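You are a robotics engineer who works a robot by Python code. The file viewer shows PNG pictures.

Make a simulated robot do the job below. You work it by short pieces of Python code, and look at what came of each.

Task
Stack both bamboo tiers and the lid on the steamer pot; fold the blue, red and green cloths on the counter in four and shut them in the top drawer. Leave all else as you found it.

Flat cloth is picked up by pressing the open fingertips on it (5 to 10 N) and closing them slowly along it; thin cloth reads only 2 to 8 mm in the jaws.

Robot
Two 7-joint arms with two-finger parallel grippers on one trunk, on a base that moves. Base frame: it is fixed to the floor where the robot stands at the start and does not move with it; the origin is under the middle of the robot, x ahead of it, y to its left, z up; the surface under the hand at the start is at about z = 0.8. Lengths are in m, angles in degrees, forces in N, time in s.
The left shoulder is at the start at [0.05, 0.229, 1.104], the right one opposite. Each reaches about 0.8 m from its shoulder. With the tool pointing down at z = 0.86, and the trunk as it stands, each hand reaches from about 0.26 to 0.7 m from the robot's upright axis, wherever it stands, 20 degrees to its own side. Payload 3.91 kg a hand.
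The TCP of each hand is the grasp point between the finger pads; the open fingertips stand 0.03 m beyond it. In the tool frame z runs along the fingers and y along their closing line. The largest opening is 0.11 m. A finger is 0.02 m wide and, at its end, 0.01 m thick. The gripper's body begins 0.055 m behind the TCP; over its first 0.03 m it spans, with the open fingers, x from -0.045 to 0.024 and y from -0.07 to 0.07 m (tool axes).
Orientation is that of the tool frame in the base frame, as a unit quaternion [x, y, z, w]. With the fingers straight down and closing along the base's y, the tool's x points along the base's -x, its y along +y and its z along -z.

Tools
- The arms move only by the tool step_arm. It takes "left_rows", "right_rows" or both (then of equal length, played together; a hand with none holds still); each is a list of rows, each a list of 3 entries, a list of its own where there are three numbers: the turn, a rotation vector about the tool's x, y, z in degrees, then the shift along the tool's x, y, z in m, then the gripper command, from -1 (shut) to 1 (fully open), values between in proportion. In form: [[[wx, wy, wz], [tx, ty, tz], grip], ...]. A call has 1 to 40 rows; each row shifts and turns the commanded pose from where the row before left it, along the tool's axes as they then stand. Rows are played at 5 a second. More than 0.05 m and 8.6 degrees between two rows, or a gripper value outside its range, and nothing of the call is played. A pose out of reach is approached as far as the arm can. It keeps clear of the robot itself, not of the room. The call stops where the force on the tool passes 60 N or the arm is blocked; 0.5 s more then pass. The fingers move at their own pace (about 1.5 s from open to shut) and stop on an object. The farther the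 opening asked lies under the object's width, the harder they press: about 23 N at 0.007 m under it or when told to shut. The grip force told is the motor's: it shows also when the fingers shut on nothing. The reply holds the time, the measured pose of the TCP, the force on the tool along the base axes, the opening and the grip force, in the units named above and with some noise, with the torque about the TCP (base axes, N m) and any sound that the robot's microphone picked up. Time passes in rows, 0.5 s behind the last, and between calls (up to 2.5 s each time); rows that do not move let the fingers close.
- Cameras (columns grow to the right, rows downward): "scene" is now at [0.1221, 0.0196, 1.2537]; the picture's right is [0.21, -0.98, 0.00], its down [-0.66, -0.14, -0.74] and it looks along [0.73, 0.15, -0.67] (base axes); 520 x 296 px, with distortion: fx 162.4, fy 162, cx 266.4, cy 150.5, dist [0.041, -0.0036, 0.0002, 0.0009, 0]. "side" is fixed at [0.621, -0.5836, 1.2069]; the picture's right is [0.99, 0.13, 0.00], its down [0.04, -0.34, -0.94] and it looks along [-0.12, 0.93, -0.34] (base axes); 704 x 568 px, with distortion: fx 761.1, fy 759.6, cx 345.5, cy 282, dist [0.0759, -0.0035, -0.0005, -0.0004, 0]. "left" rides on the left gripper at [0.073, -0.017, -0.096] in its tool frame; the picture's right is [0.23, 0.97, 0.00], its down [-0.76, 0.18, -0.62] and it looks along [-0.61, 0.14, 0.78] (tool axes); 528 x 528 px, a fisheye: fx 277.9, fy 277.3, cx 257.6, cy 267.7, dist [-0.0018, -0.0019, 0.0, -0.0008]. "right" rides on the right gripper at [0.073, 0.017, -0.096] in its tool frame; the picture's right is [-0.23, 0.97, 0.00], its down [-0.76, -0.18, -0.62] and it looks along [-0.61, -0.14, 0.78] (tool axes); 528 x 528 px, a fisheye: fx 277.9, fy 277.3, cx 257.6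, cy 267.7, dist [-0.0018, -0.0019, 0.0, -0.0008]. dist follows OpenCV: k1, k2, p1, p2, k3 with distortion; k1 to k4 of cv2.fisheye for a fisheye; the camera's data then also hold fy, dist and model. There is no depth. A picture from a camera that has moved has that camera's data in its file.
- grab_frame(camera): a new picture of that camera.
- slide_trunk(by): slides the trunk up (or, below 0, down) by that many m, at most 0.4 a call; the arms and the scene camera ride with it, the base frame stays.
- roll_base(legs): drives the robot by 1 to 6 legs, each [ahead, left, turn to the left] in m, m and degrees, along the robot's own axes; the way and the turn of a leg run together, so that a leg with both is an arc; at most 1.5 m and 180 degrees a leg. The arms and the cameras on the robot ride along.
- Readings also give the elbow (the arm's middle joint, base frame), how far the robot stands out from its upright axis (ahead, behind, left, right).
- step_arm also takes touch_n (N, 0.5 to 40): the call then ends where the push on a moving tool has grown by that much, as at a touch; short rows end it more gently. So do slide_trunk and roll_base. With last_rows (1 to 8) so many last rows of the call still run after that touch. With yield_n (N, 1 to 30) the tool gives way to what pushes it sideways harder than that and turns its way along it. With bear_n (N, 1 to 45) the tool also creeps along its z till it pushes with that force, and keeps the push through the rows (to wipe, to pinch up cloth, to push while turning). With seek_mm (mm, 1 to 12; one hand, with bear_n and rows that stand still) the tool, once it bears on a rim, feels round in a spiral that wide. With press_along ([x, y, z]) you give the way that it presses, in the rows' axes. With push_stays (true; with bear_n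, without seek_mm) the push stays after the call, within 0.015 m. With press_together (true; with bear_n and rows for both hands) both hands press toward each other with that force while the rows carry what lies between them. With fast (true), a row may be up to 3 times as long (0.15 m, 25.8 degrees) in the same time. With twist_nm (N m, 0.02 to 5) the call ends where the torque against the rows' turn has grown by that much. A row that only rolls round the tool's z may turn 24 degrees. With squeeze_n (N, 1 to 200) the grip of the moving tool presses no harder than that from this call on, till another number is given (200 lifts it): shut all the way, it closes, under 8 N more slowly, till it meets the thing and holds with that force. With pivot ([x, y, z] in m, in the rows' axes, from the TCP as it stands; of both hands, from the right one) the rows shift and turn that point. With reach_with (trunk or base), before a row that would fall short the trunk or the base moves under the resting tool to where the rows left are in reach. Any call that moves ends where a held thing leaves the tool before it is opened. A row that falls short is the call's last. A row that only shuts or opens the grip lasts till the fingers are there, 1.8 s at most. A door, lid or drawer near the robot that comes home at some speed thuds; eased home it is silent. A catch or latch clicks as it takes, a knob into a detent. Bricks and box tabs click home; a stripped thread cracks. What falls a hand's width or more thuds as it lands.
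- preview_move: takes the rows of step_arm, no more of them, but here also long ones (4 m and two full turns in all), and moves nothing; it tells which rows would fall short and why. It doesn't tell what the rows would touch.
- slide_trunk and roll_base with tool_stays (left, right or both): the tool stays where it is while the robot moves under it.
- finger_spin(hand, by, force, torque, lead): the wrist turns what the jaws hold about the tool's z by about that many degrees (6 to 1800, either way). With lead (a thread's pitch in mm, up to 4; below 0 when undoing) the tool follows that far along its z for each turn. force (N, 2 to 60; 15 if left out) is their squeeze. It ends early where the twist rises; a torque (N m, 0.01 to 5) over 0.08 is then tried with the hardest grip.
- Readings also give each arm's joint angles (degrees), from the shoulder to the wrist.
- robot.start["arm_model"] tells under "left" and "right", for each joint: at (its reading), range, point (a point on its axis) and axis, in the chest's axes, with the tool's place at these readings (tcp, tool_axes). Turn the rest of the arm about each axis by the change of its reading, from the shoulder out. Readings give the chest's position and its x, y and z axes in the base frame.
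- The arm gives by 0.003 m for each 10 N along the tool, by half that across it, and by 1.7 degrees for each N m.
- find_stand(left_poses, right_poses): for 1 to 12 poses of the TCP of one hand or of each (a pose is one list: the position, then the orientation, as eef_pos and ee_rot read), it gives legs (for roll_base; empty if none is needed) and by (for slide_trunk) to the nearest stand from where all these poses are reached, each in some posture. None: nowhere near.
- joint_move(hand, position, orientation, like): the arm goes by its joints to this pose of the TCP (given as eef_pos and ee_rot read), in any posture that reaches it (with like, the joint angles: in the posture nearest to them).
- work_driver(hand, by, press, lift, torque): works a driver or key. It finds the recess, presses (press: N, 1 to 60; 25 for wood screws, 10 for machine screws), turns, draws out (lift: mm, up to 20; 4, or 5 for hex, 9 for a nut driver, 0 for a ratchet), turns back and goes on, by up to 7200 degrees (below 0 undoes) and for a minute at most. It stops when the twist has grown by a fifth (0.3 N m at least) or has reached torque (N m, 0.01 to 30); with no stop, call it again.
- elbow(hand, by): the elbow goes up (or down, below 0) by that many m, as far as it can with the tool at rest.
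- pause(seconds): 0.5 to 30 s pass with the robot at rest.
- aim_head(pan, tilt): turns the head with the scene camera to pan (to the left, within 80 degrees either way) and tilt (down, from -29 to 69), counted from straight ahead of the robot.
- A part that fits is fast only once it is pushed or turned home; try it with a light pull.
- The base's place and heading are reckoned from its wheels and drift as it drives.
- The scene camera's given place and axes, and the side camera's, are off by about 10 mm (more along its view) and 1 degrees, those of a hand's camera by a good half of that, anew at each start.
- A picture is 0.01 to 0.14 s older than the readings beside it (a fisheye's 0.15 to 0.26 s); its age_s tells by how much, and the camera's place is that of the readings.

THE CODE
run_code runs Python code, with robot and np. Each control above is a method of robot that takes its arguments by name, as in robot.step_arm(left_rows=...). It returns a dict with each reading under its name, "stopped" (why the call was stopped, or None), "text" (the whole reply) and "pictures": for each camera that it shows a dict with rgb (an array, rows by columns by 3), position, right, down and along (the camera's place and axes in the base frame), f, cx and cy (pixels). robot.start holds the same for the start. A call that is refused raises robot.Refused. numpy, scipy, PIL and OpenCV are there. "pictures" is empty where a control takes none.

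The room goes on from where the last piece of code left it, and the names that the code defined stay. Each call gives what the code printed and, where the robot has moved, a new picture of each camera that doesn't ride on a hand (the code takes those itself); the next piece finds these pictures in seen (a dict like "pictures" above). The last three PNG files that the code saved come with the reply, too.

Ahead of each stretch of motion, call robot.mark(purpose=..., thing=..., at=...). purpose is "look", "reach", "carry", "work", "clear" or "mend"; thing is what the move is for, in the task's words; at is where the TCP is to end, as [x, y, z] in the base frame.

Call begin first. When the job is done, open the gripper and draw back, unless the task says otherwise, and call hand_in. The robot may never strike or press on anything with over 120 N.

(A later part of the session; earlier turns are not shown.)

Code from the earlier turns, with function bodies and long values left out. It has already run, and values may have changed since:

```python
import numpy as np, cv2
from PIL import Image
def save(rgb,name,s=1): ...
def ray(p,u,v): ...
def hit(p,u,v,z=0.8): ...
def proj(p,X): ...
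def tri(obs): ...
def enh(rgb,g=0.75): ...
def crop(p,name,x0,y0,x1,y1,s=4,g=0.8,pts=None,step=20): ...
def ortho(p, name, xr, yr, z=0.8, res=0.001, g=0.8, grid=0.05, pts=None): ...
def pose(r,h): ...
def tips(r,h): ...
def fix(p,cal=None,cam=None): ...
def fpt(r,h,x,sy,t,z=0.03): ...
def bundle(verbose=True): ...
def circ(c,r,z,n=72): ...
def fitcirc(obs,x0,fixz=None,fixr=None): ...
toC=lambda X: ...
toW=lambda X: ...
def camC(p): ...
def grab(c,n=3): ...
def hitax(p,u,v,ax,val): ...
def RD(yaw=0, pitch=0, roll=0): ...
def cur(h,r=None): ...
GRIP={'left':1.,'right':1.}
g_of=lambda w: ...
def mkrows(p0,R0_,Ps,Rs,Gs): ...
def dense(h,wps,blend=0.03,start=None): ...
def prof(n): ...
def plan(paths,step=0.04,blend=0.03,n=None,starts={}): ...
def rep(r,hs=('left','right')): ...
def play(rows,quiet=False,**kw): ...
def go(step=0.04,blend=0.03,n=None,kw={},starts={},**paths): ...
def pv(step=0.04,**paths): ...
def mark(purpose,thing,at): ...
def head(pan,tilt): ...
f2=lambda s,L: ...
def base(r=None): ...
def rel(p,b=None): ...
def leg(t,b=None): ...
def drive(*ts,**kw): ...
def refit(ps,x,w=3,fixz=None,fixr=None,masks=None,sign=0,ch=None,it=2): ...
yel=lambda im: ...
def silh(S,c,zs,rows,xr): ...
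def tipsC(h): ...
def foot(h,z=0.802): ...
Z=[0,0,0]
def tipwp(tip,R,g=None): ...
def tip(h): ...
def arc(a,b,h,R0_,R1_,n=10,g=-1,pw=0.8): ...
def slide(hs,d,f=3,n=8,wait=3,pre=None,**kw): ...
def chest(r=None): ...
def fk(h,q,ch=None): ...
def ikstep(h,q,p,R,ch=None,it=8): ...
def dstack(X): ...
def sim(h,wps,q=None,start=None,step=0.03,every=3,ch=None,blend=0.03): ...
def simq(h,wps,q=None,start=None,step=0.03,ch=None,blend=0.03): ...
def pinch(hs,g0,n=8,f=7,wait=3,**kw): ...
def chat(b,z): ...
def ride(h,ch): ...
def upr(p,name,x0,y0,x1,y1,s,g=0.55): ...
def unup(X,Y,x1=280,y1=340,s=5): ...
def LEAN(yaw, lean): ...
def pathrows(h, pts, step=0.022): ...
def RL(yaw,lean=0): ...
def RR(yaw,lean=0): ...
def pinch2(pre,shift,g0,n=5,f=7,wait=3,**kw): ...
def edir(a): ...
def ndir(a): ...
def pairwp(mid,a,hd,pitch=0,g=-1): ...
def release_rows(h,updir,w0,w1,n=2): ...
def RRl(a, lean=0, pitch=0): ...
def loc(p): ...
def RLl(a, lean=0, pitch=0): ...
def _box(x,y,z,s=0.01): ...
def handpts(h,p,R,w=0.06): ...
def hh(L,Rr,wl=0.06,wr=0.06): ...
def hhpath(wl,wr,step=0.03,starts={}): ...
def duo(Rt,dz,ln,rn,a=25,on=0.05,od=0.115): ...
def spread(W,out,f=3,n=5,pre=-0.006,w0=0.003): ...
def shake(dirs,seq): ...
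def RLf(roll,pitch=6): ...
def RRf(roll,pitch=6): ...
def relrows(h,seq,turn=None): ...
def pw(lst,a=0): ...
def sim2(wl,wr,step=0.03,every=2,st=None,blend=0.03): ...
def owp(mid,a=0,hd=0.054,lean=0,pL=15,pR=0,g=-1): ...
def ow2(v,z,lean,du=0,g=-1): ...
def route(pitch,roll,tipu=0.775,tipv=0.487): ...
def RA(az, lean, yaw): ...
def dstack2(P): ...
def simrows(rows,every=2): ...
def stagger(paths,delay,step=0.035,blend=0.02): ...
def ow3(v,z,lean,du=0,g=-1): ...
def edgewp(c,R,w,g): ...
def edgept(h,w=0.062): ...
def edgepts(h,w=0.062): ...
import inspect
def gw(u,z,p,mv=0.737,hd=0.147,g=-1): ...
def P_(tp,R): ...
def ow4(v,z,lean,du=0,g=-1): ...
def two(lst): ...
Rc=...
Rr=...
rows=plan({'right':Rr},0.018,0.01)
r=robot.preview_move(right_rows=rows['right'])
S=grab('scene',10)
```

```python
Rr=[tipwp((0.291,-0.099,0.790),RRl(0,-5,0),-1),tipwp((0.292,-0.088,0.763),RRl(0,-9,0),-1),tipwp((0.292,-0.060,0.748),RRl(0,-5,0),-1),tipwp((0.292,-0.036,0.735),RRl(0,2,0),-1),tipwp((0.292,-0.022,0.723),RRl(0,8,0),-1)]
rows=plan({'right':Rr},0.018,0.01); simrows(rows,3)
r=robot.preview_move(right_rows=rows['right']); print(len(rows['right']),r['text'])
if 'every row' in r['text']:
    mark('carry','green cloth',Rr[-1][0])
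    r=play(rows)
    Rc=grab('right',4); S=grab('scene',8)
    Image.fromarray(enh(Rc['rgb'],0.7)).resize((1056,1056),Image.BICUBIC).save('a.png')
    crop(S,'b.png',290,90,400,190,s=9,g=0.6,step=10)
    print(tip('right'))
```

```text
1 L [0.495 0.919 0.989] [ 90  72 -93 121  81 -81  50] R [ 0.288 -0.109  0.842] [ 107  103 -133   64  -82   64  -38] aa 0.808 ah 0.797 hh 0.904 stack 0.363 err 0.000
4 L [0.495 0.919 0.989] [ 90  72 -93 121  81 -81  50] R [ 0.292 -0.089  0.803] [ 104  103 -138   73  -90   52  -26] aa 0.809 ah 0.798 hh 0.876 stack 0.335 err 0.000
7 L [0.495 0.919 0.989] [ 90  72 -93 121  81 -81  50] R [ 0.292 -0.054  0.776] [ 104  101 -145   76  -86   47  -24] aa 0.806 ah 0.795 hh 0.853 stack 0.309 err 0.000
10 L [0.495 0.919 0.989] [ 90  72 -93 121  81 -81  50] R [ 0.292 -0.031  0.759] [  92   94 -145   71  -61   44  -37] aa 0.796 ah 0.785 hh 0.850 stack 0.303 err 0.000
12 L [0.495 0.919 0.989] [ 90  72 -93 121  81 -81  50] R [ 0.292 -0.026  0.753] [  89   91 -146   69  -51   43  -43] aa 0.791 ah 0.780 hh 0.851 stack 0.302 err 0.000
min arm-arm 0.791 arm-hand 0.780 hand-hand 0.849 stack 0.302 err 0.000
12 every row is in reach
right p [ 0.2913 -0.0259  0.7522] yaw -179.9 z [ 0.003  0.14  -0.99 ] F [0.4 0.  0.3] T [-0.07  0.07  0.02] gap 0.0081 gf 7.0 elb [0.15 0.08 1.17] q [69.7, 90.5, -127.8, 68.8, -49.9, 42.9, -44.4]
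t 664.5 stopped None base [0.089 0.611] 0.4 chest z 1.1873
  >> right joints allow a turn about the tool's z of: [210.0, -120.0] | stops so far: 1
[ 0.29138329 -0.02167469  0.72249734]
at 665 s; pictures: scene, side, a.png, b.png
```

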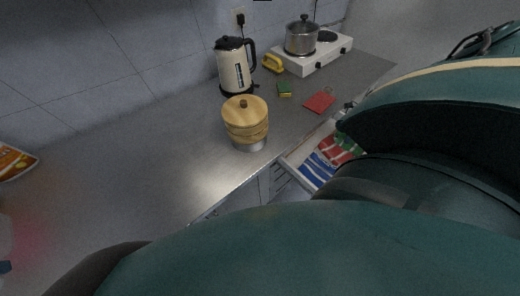

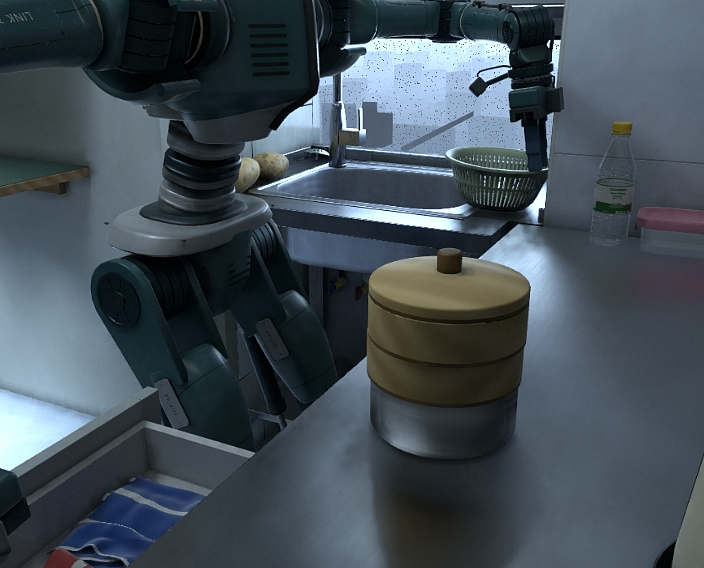

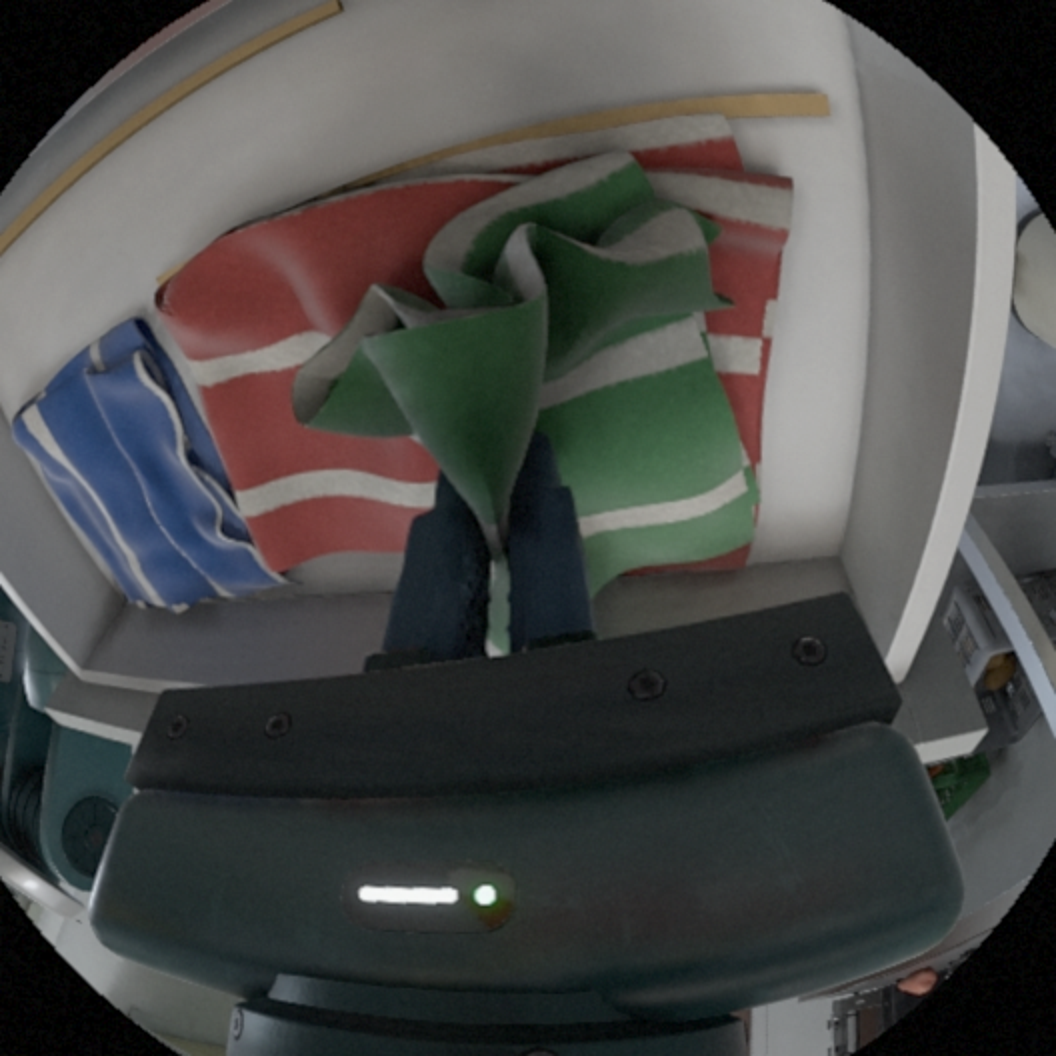

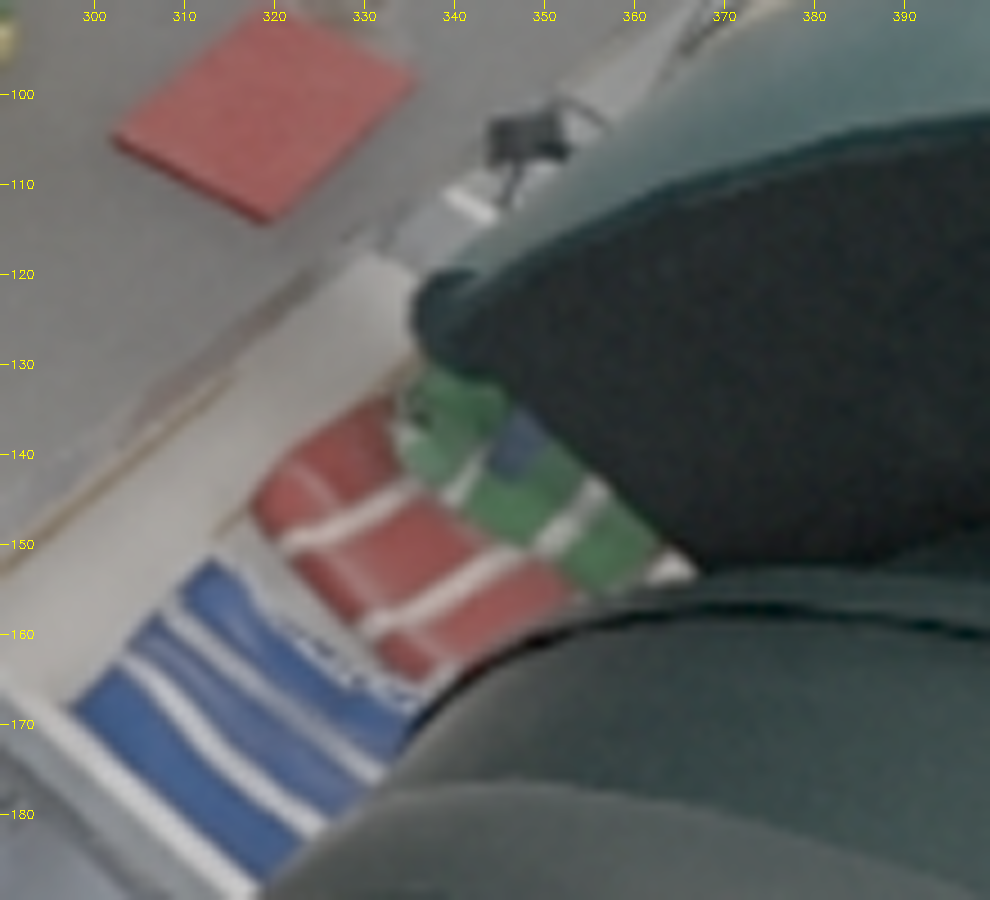

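```python
Rr=[tipwp((0.292,-0.025,0.711),RRl(0,7,0),-1),tipwp((0.292,-0.031,0.697),RRl(0,0.5,0),-1)]
rows=plan({'right':Rr},0.012,0.01)
mark('carry','green cloth',Rr[-1][0])
r=play(rows)
Rc=grab('right',4); S=grab('scene',8)
Image.fromarray(enh(Rc['rgb'],0.7)).resize((1056,1056),Image.BICUBIC).save('a.png')
crop(S,'b.png',290,90,400,190,s=9,g=0.6,step=10)
print(tip('right'))
```

```text
right p [ 0.2924 -0.0319  0.728 ] yaw -179.9 z [-0.001  0.008 -1.   ] F [-0.2  0.3  3. ] T [-0.06  0.08  0.02] gap 0.0081 gf 7.8 elb [0.16 0.08 1.16] q [67.3, 87.4, -130.0, 70.2, -57.5, 33.1, -35.1]
t 666.2 stopped None base [0.089 0.611] 0.4 chest z 1.1873
  >> right joints allow a turn about the tool's z of: [210.0, -130.0] | stops so far: 1
[ 0.29231047 -0.03165793  0.69800096]
at 666 s; pictures: scene, side, a.png, b.png
```

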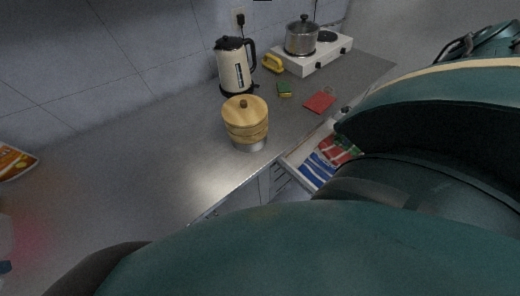

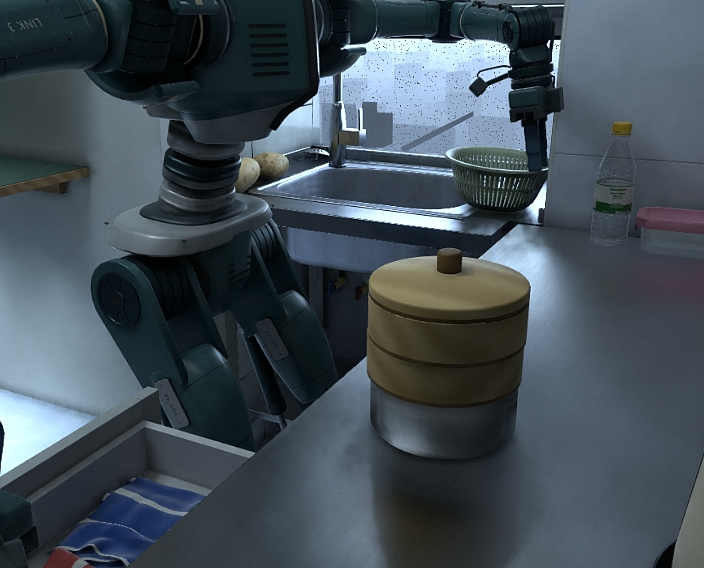

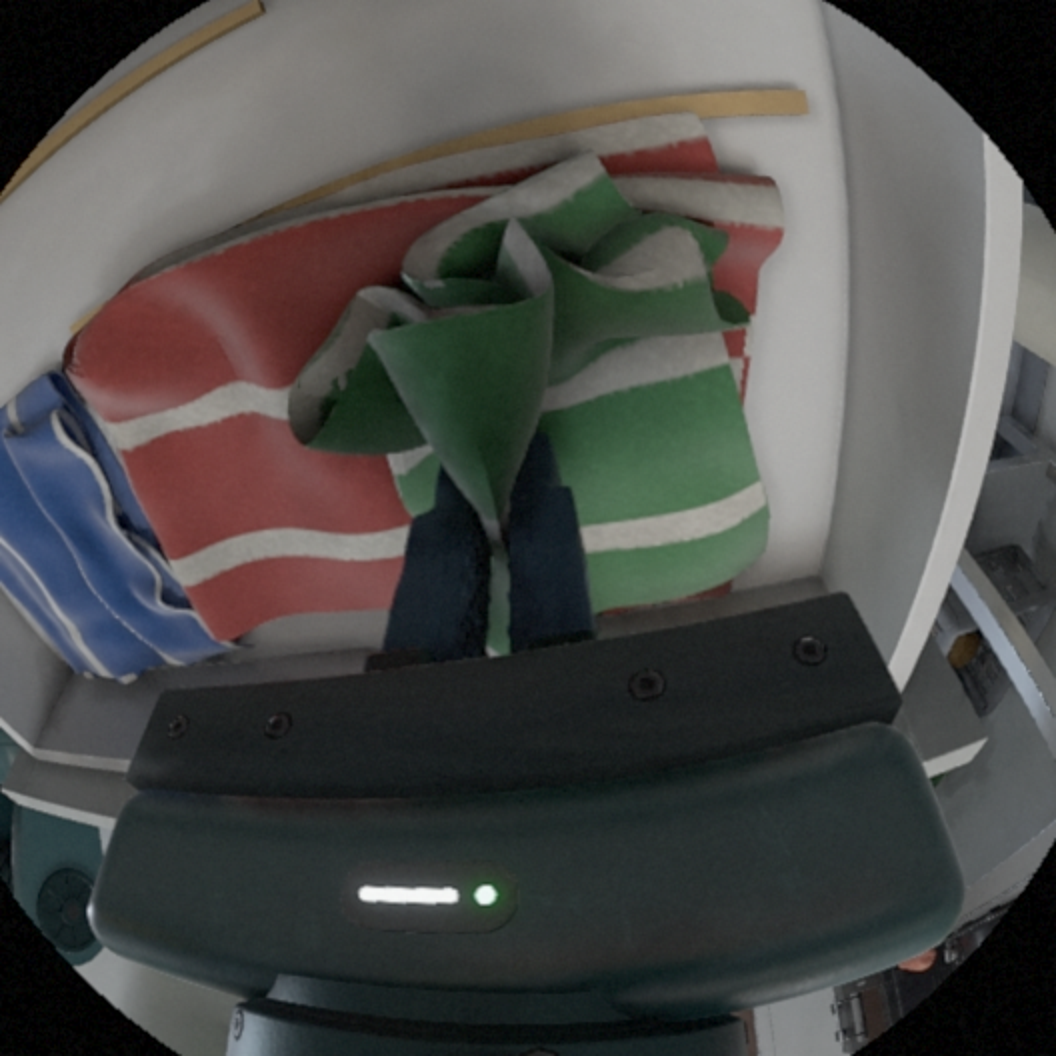

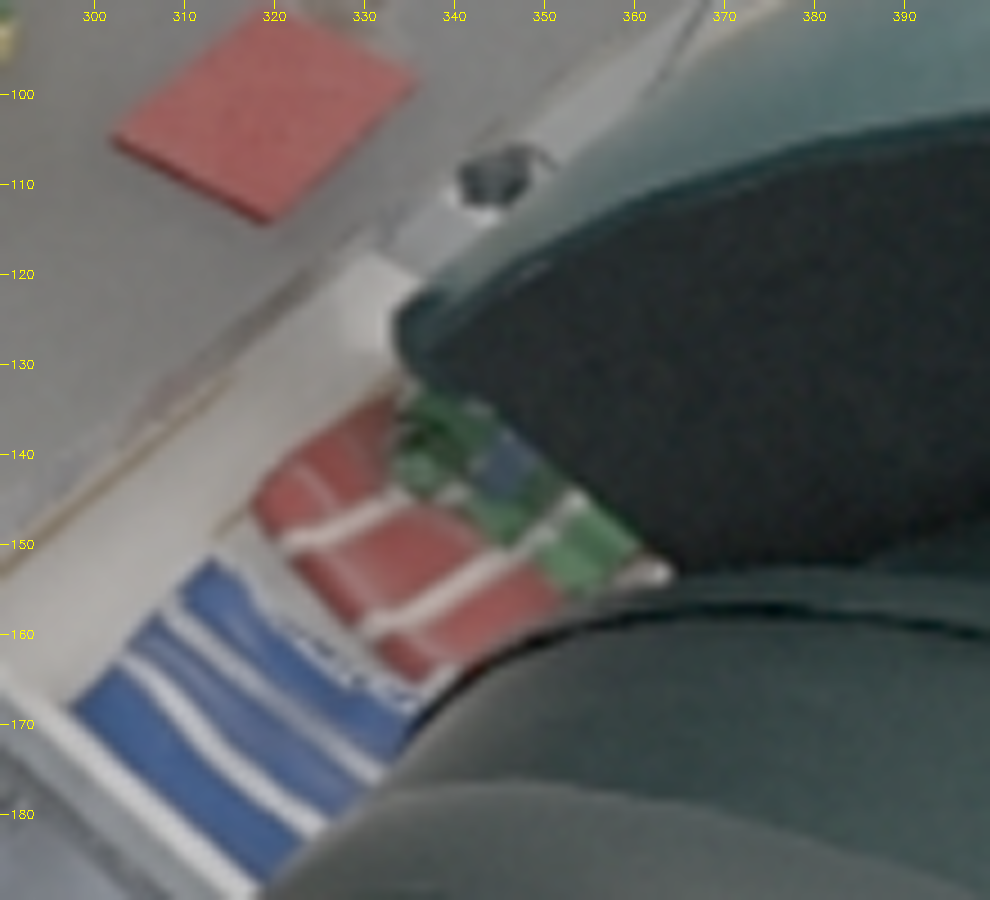

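```python
def spread2(w0,w1,n,f,k=1.0,lead=0):
    R=cur('right')[1]; s=R.T@np.array([0,k,0.])*(w1-w0)/2/n
    rows=[[Z,Z,GRIP['right']]]*lead+[[Z,(s+[0,0,0.0001]).tolist(),g_of(w0+(w1-w0)*(i+1)/n)] for i in range(n)]+[[Z,Z,g_of(w1)]]
    return play({'right':rows},bear_n=f)
mark('carry','green cloth',cur('right')[0]+[0,0.046,0])
r=spread2(0.008,0.048,4,1.5,lead=1)
Rc=grab('right',4); S=grab('scene',8)
Image.fromarray(enh(Rc['rgb'],0.7)).resize((1056,1056),Image.BICUBIC).save('a.png')
crop(S,'b.png',290,90,400,190,s=9,g=0.6,step=10)
print(tip('right'))
```

```text
right p [ 0.2926 -0.0114  0.7269] yaw -179.8 z [-0.005  0.005 -1.   ] F [0.2 0.4 0.1] T [-0.08  0.04  0.02] gap 0.0485 gf 0.0 elb [0.15 0.08 1.17] q [68.0, 89.0, -129.2, 75.8, -66.3, 32.1, -26.6]
t 667.9 stopped None base [0.089 0.611] 0.4 chest z 1.1873
  >> right joints allow a turn about the tool's z of: [200.0, -140.0] | stops so far: 1
[ 0.29248102 -0.01125697  0.69690078]
at 668 s; pictures: scene, side, a.png, b.png
```

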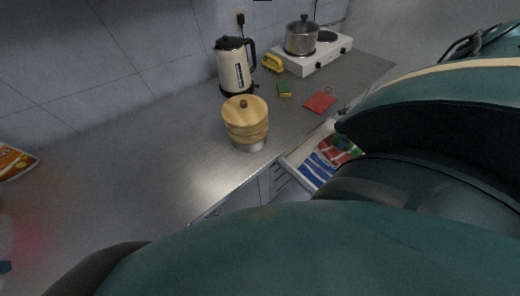

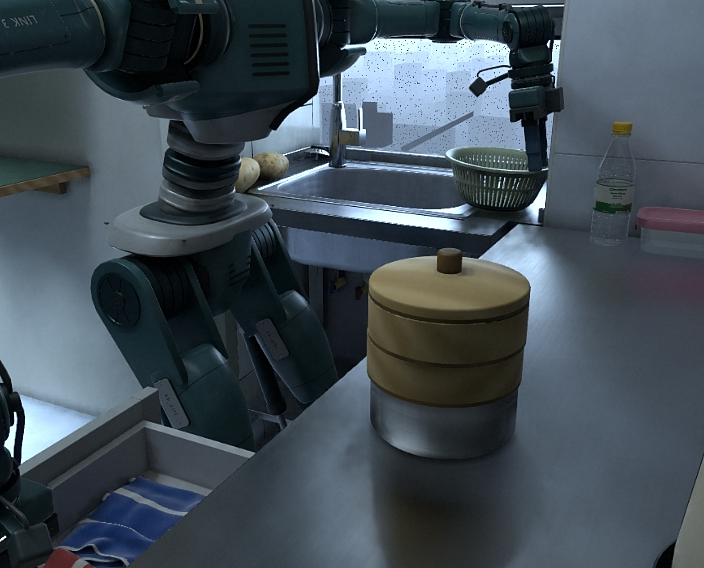

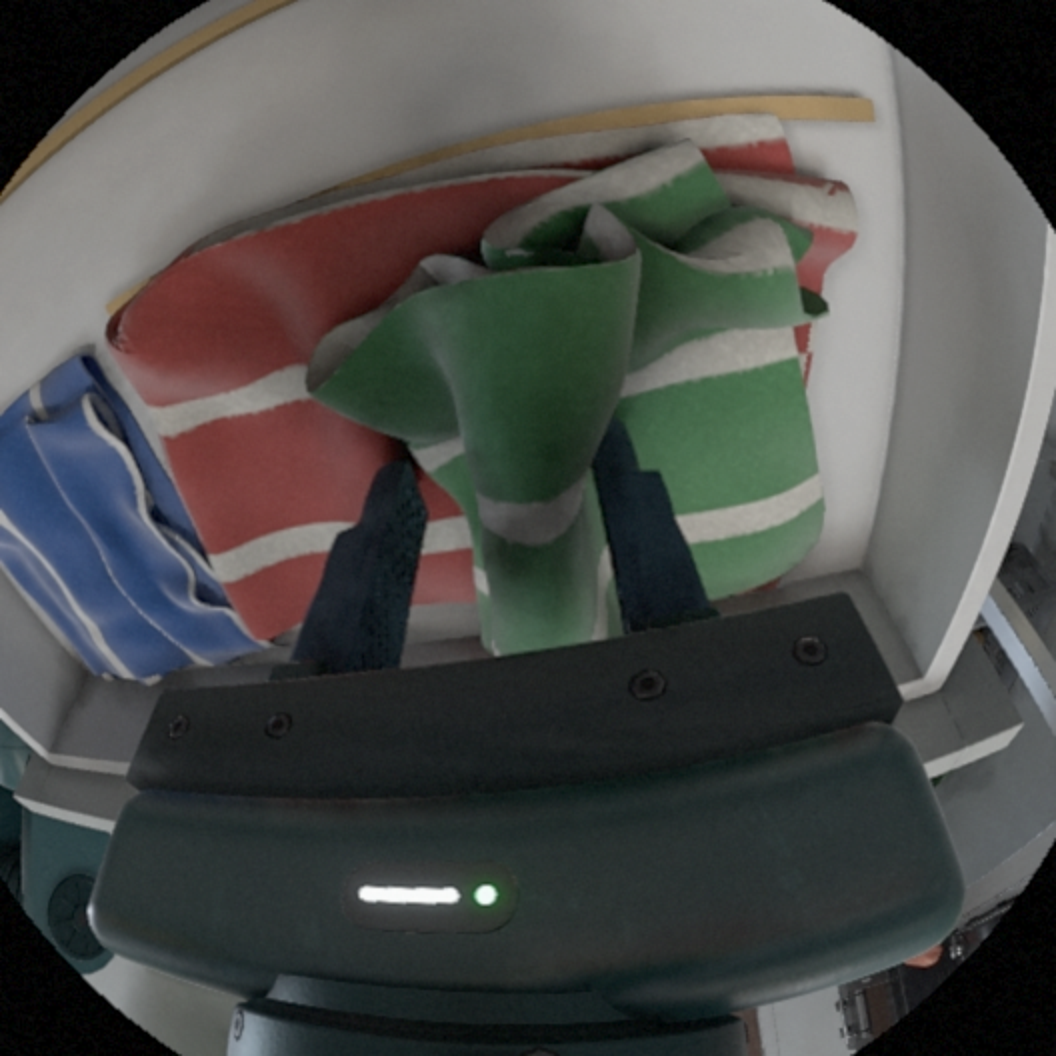

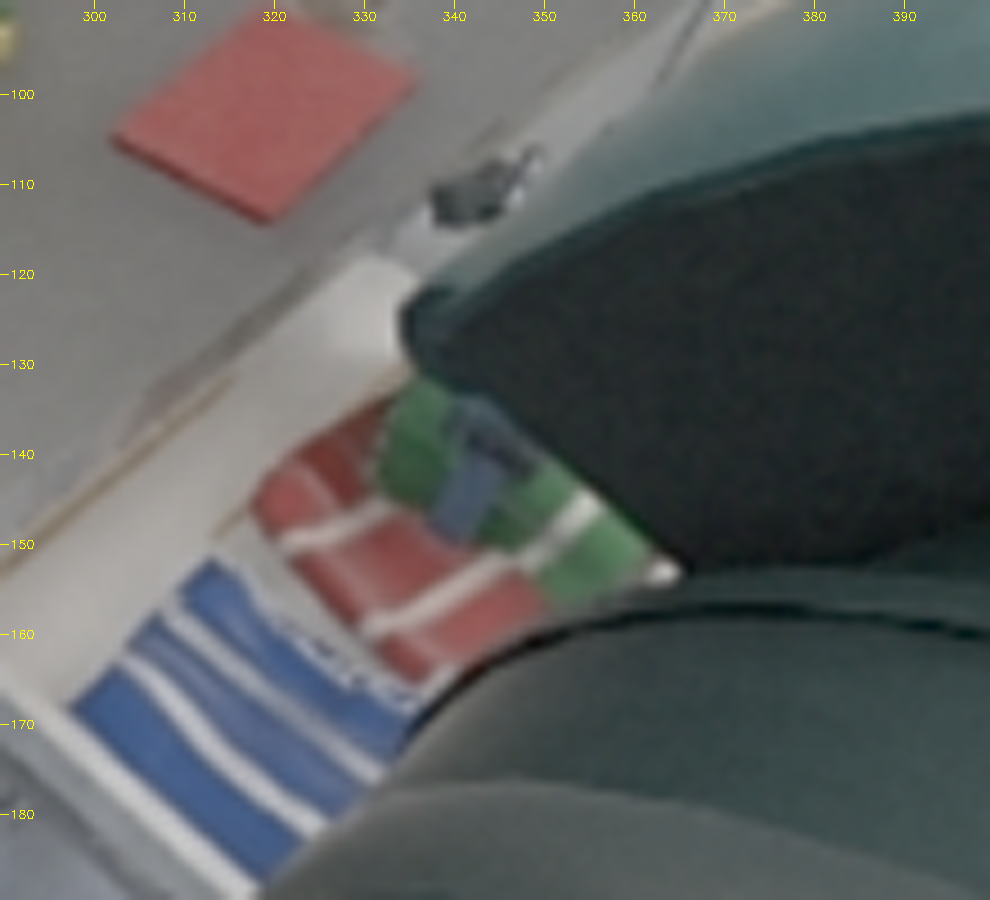

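```python
Rc=grab('right',8)
crop(Rc,'a.png',140,150,340,340,s=5,g=0.6,step=10)
print(Rc['position'])
for nm,px in [('flap a',(205,223)),('flap b',(220,241)),('flap c',(233,255)),('flap d',(237,265)),('far corner',(154,192)),('ridge stripe',(262,262)),('ridge L',(238,250)),('ridge R',(293,240))]:
    print(nm,[np.round(hit(Rc,*px,z=z),3).tolist() for z in (0.69,0.70,0.72,0.74)])
print(tri([(Rc,154,192),(S,331.5,142.5)]))
print(tri([(Rc,262,262),(S,344,136)]))
```

```text
[ 0.3724609  -0.03130585  0.82705354]
flap a [[0.303, 0.014, 0.69], [0.308, 0.011, 0.7], [0.318, 0.004, 0.72], [0.328, -0.002, 0.74]]
flap b [[0.289, 0.01, 0.69], [0.295, 0.007, 0.7], [0.307, 0.001, 0.72], [0.32, -0.005, 0.74]]
flap c [[0.277, 0.005, 0.69], [0.284, 0.002, 0.7], [0.298, -0.003, 0.72], [0.312, -0.008, 0.74]]
flap d [[0.269, 0.004, 0.69], [0.277, 0.002, 0.7], [0.292, -0.003, 0.72], [0.307, -0.009, 0.74]]
far corner [[0.329, 0.036, 0.69], [0.333, 0.031, 0.7], [0.339, 0.021, 0.72], [0.345, 0.012, 0.74]]
ridge stripe [[0.268, -0.011, 0.69], [0.276, -0.013, 0.7], [0.291, -0.016, 0.72], [0.306, -0.019, 0.74]]
ridge L [[0.28, 0.001, 0.69], [0.287, -0.001, 0.7], [0.301, -0.006, 0.72], [0.314, -0.011, 0.74]]
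ridge R [[0.28, -0.033, 0.69], [0.287, -0.033, 0.7], [0.3, -0.032, 0.72], [0.314, -0.032, 0.74]]
(array([0.33357437, 0.02503931, 0.71111346]), [array([3.4, 4.1]), array([-0.6, -0.2])])
(array([ 0.30838752, -0.01951761,  0.74370684]), [array([1.2, 1.2]), array([-0.2,  0. ])])
at 668 s; pictures: a.png
```

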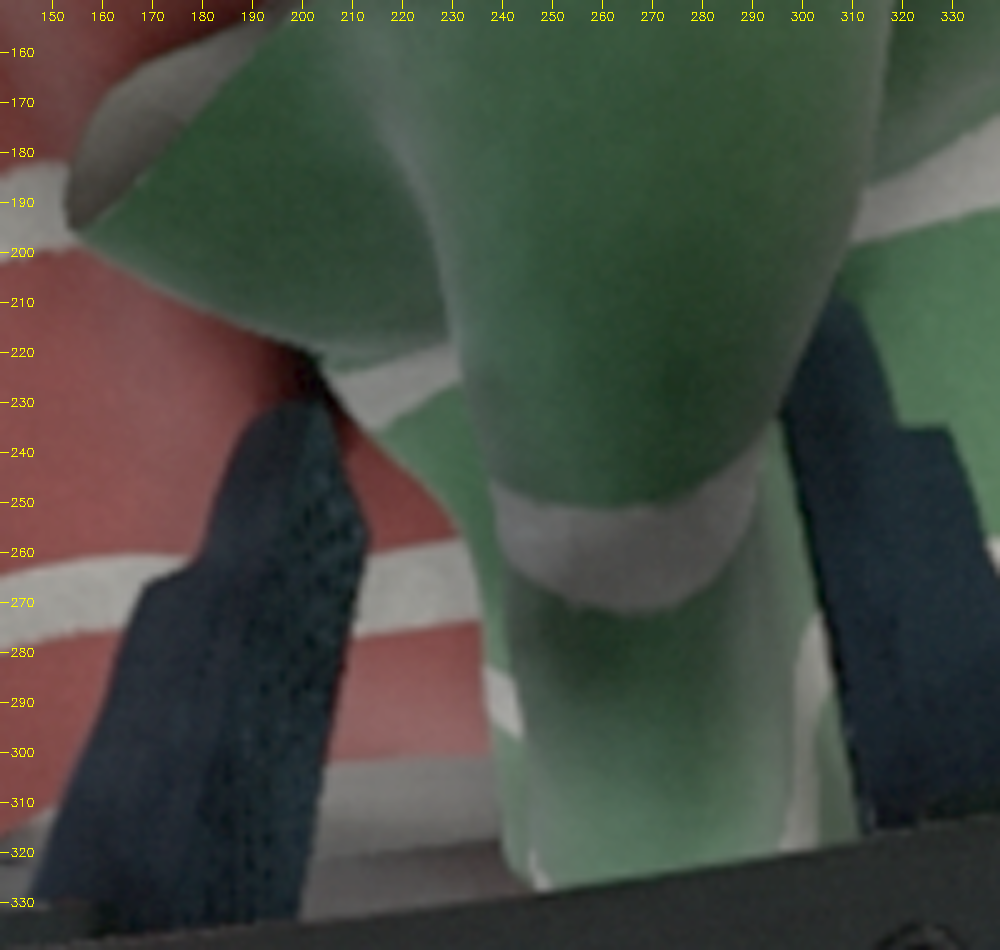

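```python
g16=g_of(0.016)
Rr=[tipwp((0.292,-0.013,0.709),RRl(0,0,0),g_of(0.046)),tipwp((0.291,-0.027,0.709),RRl(0,0,0),g_of(0.022)),tipwp((0.291,-0.031,0.704),RRl(0,0,0),g16)]
rows=plan({'right':Rr},0.008,0.004); print(len(rows['right']))
mark('mend','green cloth',(0.291,-0.031,0.721))
r=play(rows)
r=play({'right':[[Z,[0,0,0.007],g16]]+[[Z,Z,g16]]*5},bear_n=4.5)
Rc=grab('right',4); S=grab('scene',8)
Image.fromarray(enh(Rc['rgb'],0.7)).resize((1056,1056),Image.BICUBIC).save('a.png')
crop(S,'b.png',290,90,400,190,s=9,g=0.6,step=10)
print(tip('right'))
```

```text
7
right p [ 0.291  -0.0317  0.7346] yaw 179.8 z [ 0.006  0.009 -1.   ] F [0.3 0.9 0.8] T [-0.07  0.05  0.02] gap 0.0155 gf 0.2 elb [0.15 0.08 1.17] q [67.8, 89.3, -128.6, 71.8, -60.1, 33.7, -33.6]
t 669.7 stopped None base [0.089 0.611] 0.4 chest z 1.1873
  >> right joints allow a turn about the tool's z of: [200.0, -140.0] | stops so far: 1
right p [ 0.291  -0.0311  0.727 ] yaw 179.8 z [ 0.001  0.004 -1.   ] F [0.3 0.5 1.4] T [-0.02  0.02  0.02] gap 0.0155 gf 0.3 elb [0.16 0.08 1.16] q [66.5, 87.7, -129.3, 70.8, -58.5, 32.4, -34.0]
t 671.2 stopped None base [0.089 0.611] 0.4 chest z 1.1873
  >> left_mean force: [0.03, -0.28, 0.19] | right_mean force: [0.61, 0.56, 1.14] | right joints allow a turn about the tool's z of: [200.0, -130.0] | stops so far: 1
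[ 0.29103571 -0.03098937  0.6970003 ]
at 671 s; pictures: scene, side, a.png, b.png
```

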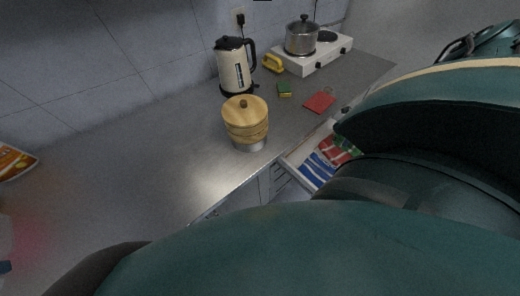

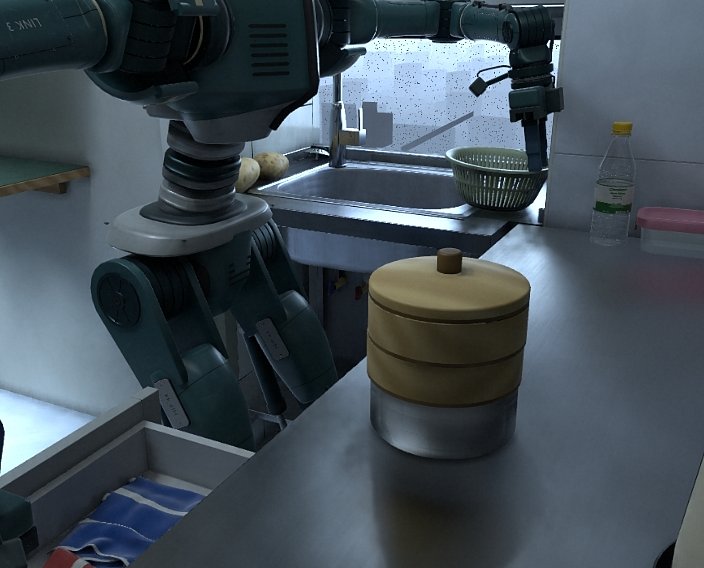

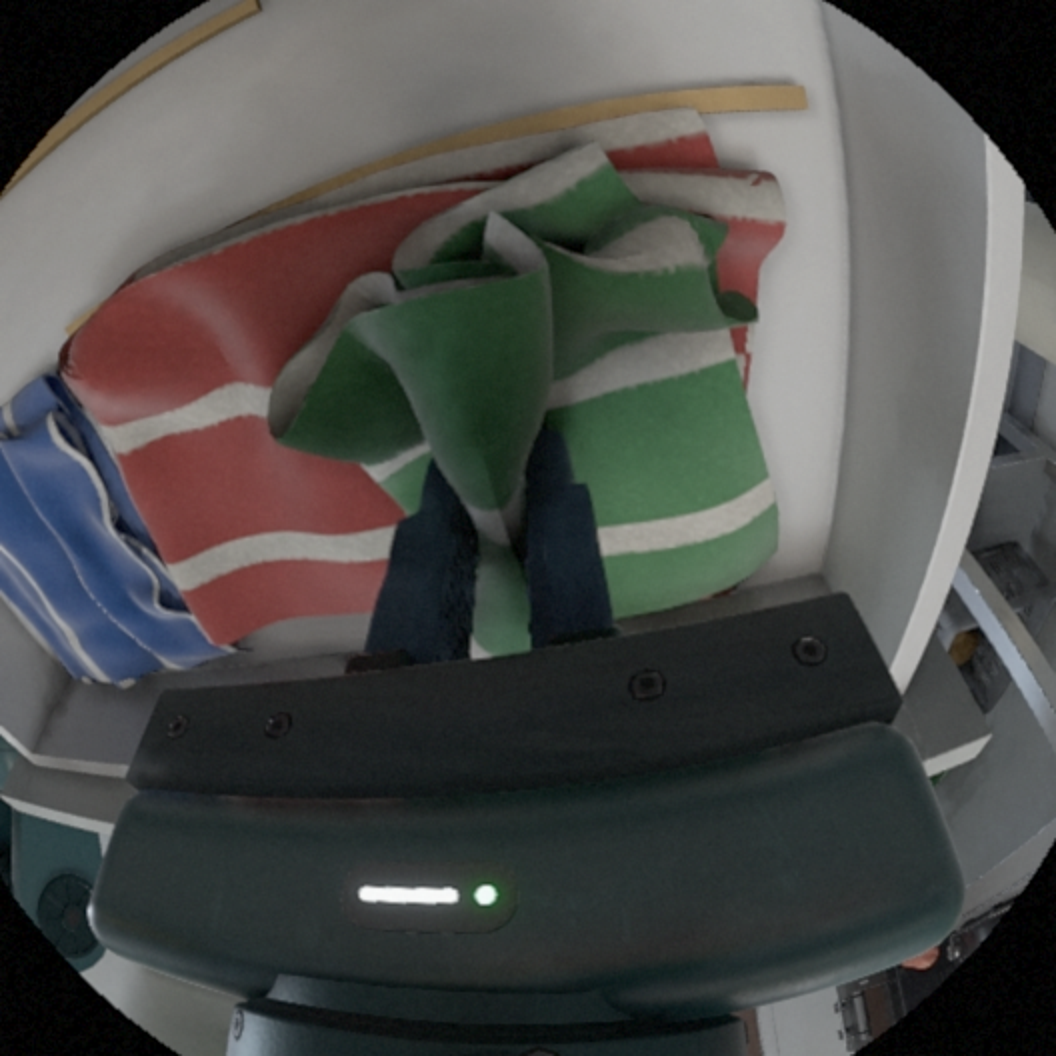

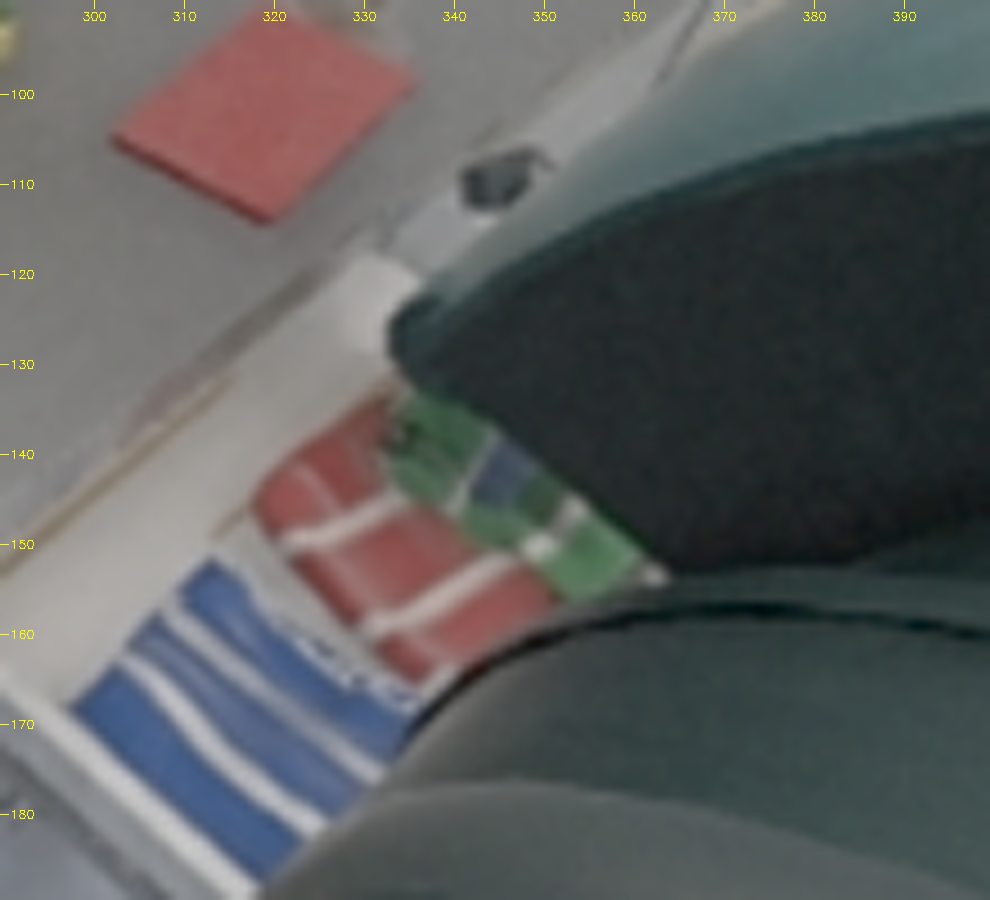

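```python
r=play({'right':[[Z,[0,0,0.0008],g16]]*5+[[Z,Z,g16]]*2},bear_n=4.5)
print(tip('right'))
Rc=grab('right',4)
crop(Rc,'a.png',110,100,400,340,s=4,g=0.6)
```

```text
right p [ 0.2909 -0.0315  0.7217] yaw 179.8 z [ 0.001  0.004 -1.   ] F [0.8 1.1 2.3] T [-0.04  0.06  0.02] gap 0.0155 gf 0.5 elb [0.17 0.08 1.16] q [65.3, 86.6, -129.6, 69.7, -55.9, 31.5, -35.6]
t 672.9 stopped None base [0.089 0.611] 0.4 chest z 1.1873
  >> left_mean force: [0.07, -0.3, 0.16] | right_mean force: [1.09, 0.67, 2.13] | right joints allow a turn about the tool's z of: [210.0, -130.0] | stops so far: 1
[ 0.29095282 -0.03134027  0.6917003 ]
at 673 s; pictures: scene, side, a.png
```

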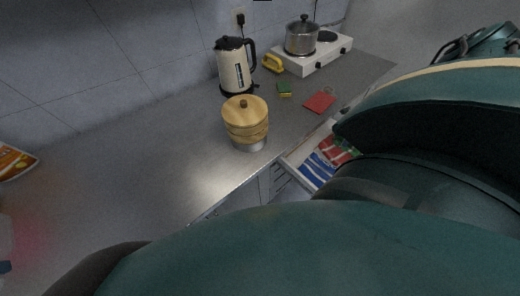

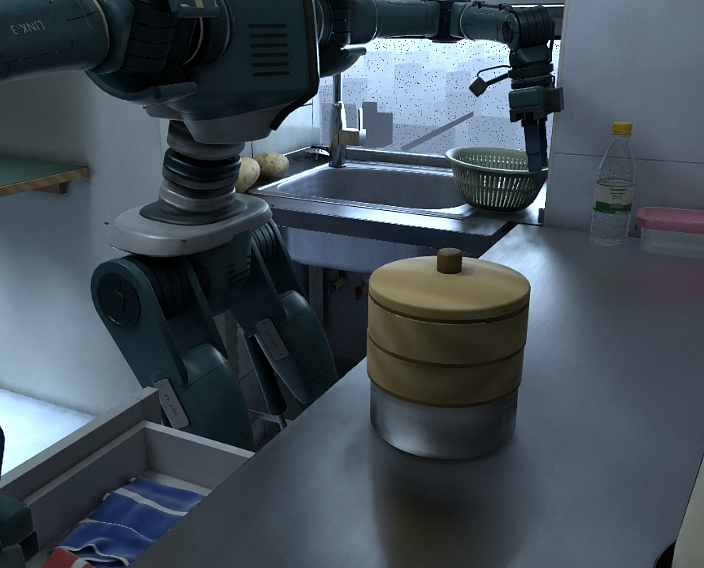

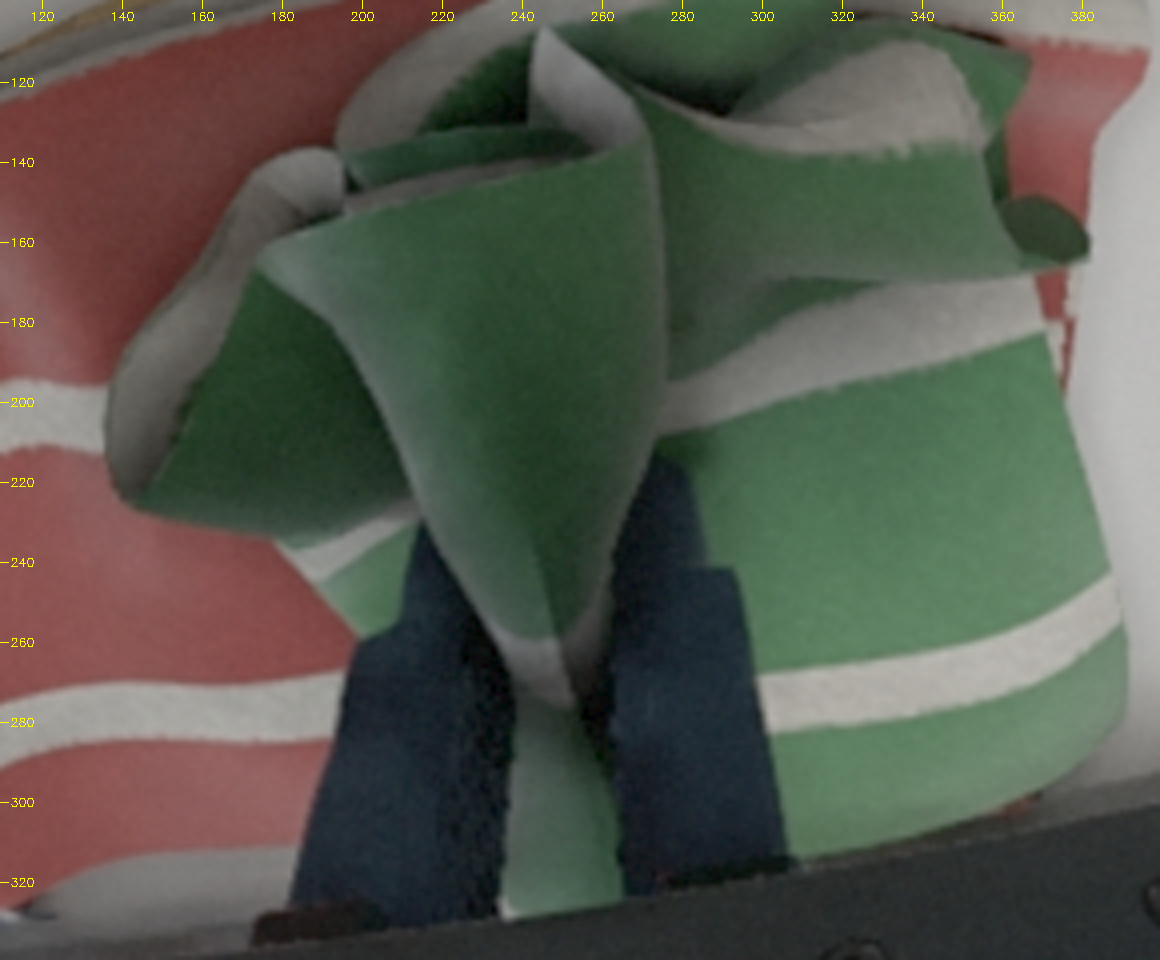

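```python
R=cur('right')[1]; w0,w1,n=0.016,0.050,5
s=R.T@np.array([0,1.,0])*(w1-w0)/2/n
rows=[[Z,[0,0,0.0012],g16]]*3+[[Z,(s+[0,0,0.0002]).tolist(),g_of(w0+(w1-w0)*(i+1)/n)] for i in range(n)]+[[Z,Z,g_of(w1)]]
mark('mend','green cloth',cur('right')[0]+[0,0.044,-0.003])
r=play({'right':rows},bear_n=4.5)
Rc=grab('right',4); S=grab('scene',8)
Image.fromarray(enh(Rc['rgb'],0.7)).resize((1056,1056),Image.BICUBIC).save('a.png')
crop(S,'b.png',290,90,400,190,s=9,g=0.6,step=10)
print(tip('right'))
```

```text
right p [ 0.2902 -0.0156  0.7182] yaw 179.7 z [ 0.004  0.001 -1.   ] F [-0.2 -1.1  4.4] T [-0.13  0.05  0.02] gap 0.0503 gf 0.1 elb [0.16 0.08 1.16] q [65.7, 87.4, -129.7, 73.7, -61.6, 29.7, -29.6]
t 674.9 stopped None base [0.089 0.611] 0.4 chest z 1.1873
  >> right joints allow a turn about the tool's z of: [200.0, -140.0] | stops so far: 1
[ 0.29026842 -0.0156219   0.68820024]
at 675 s; pictures: scene, side, a.png, b.png
```

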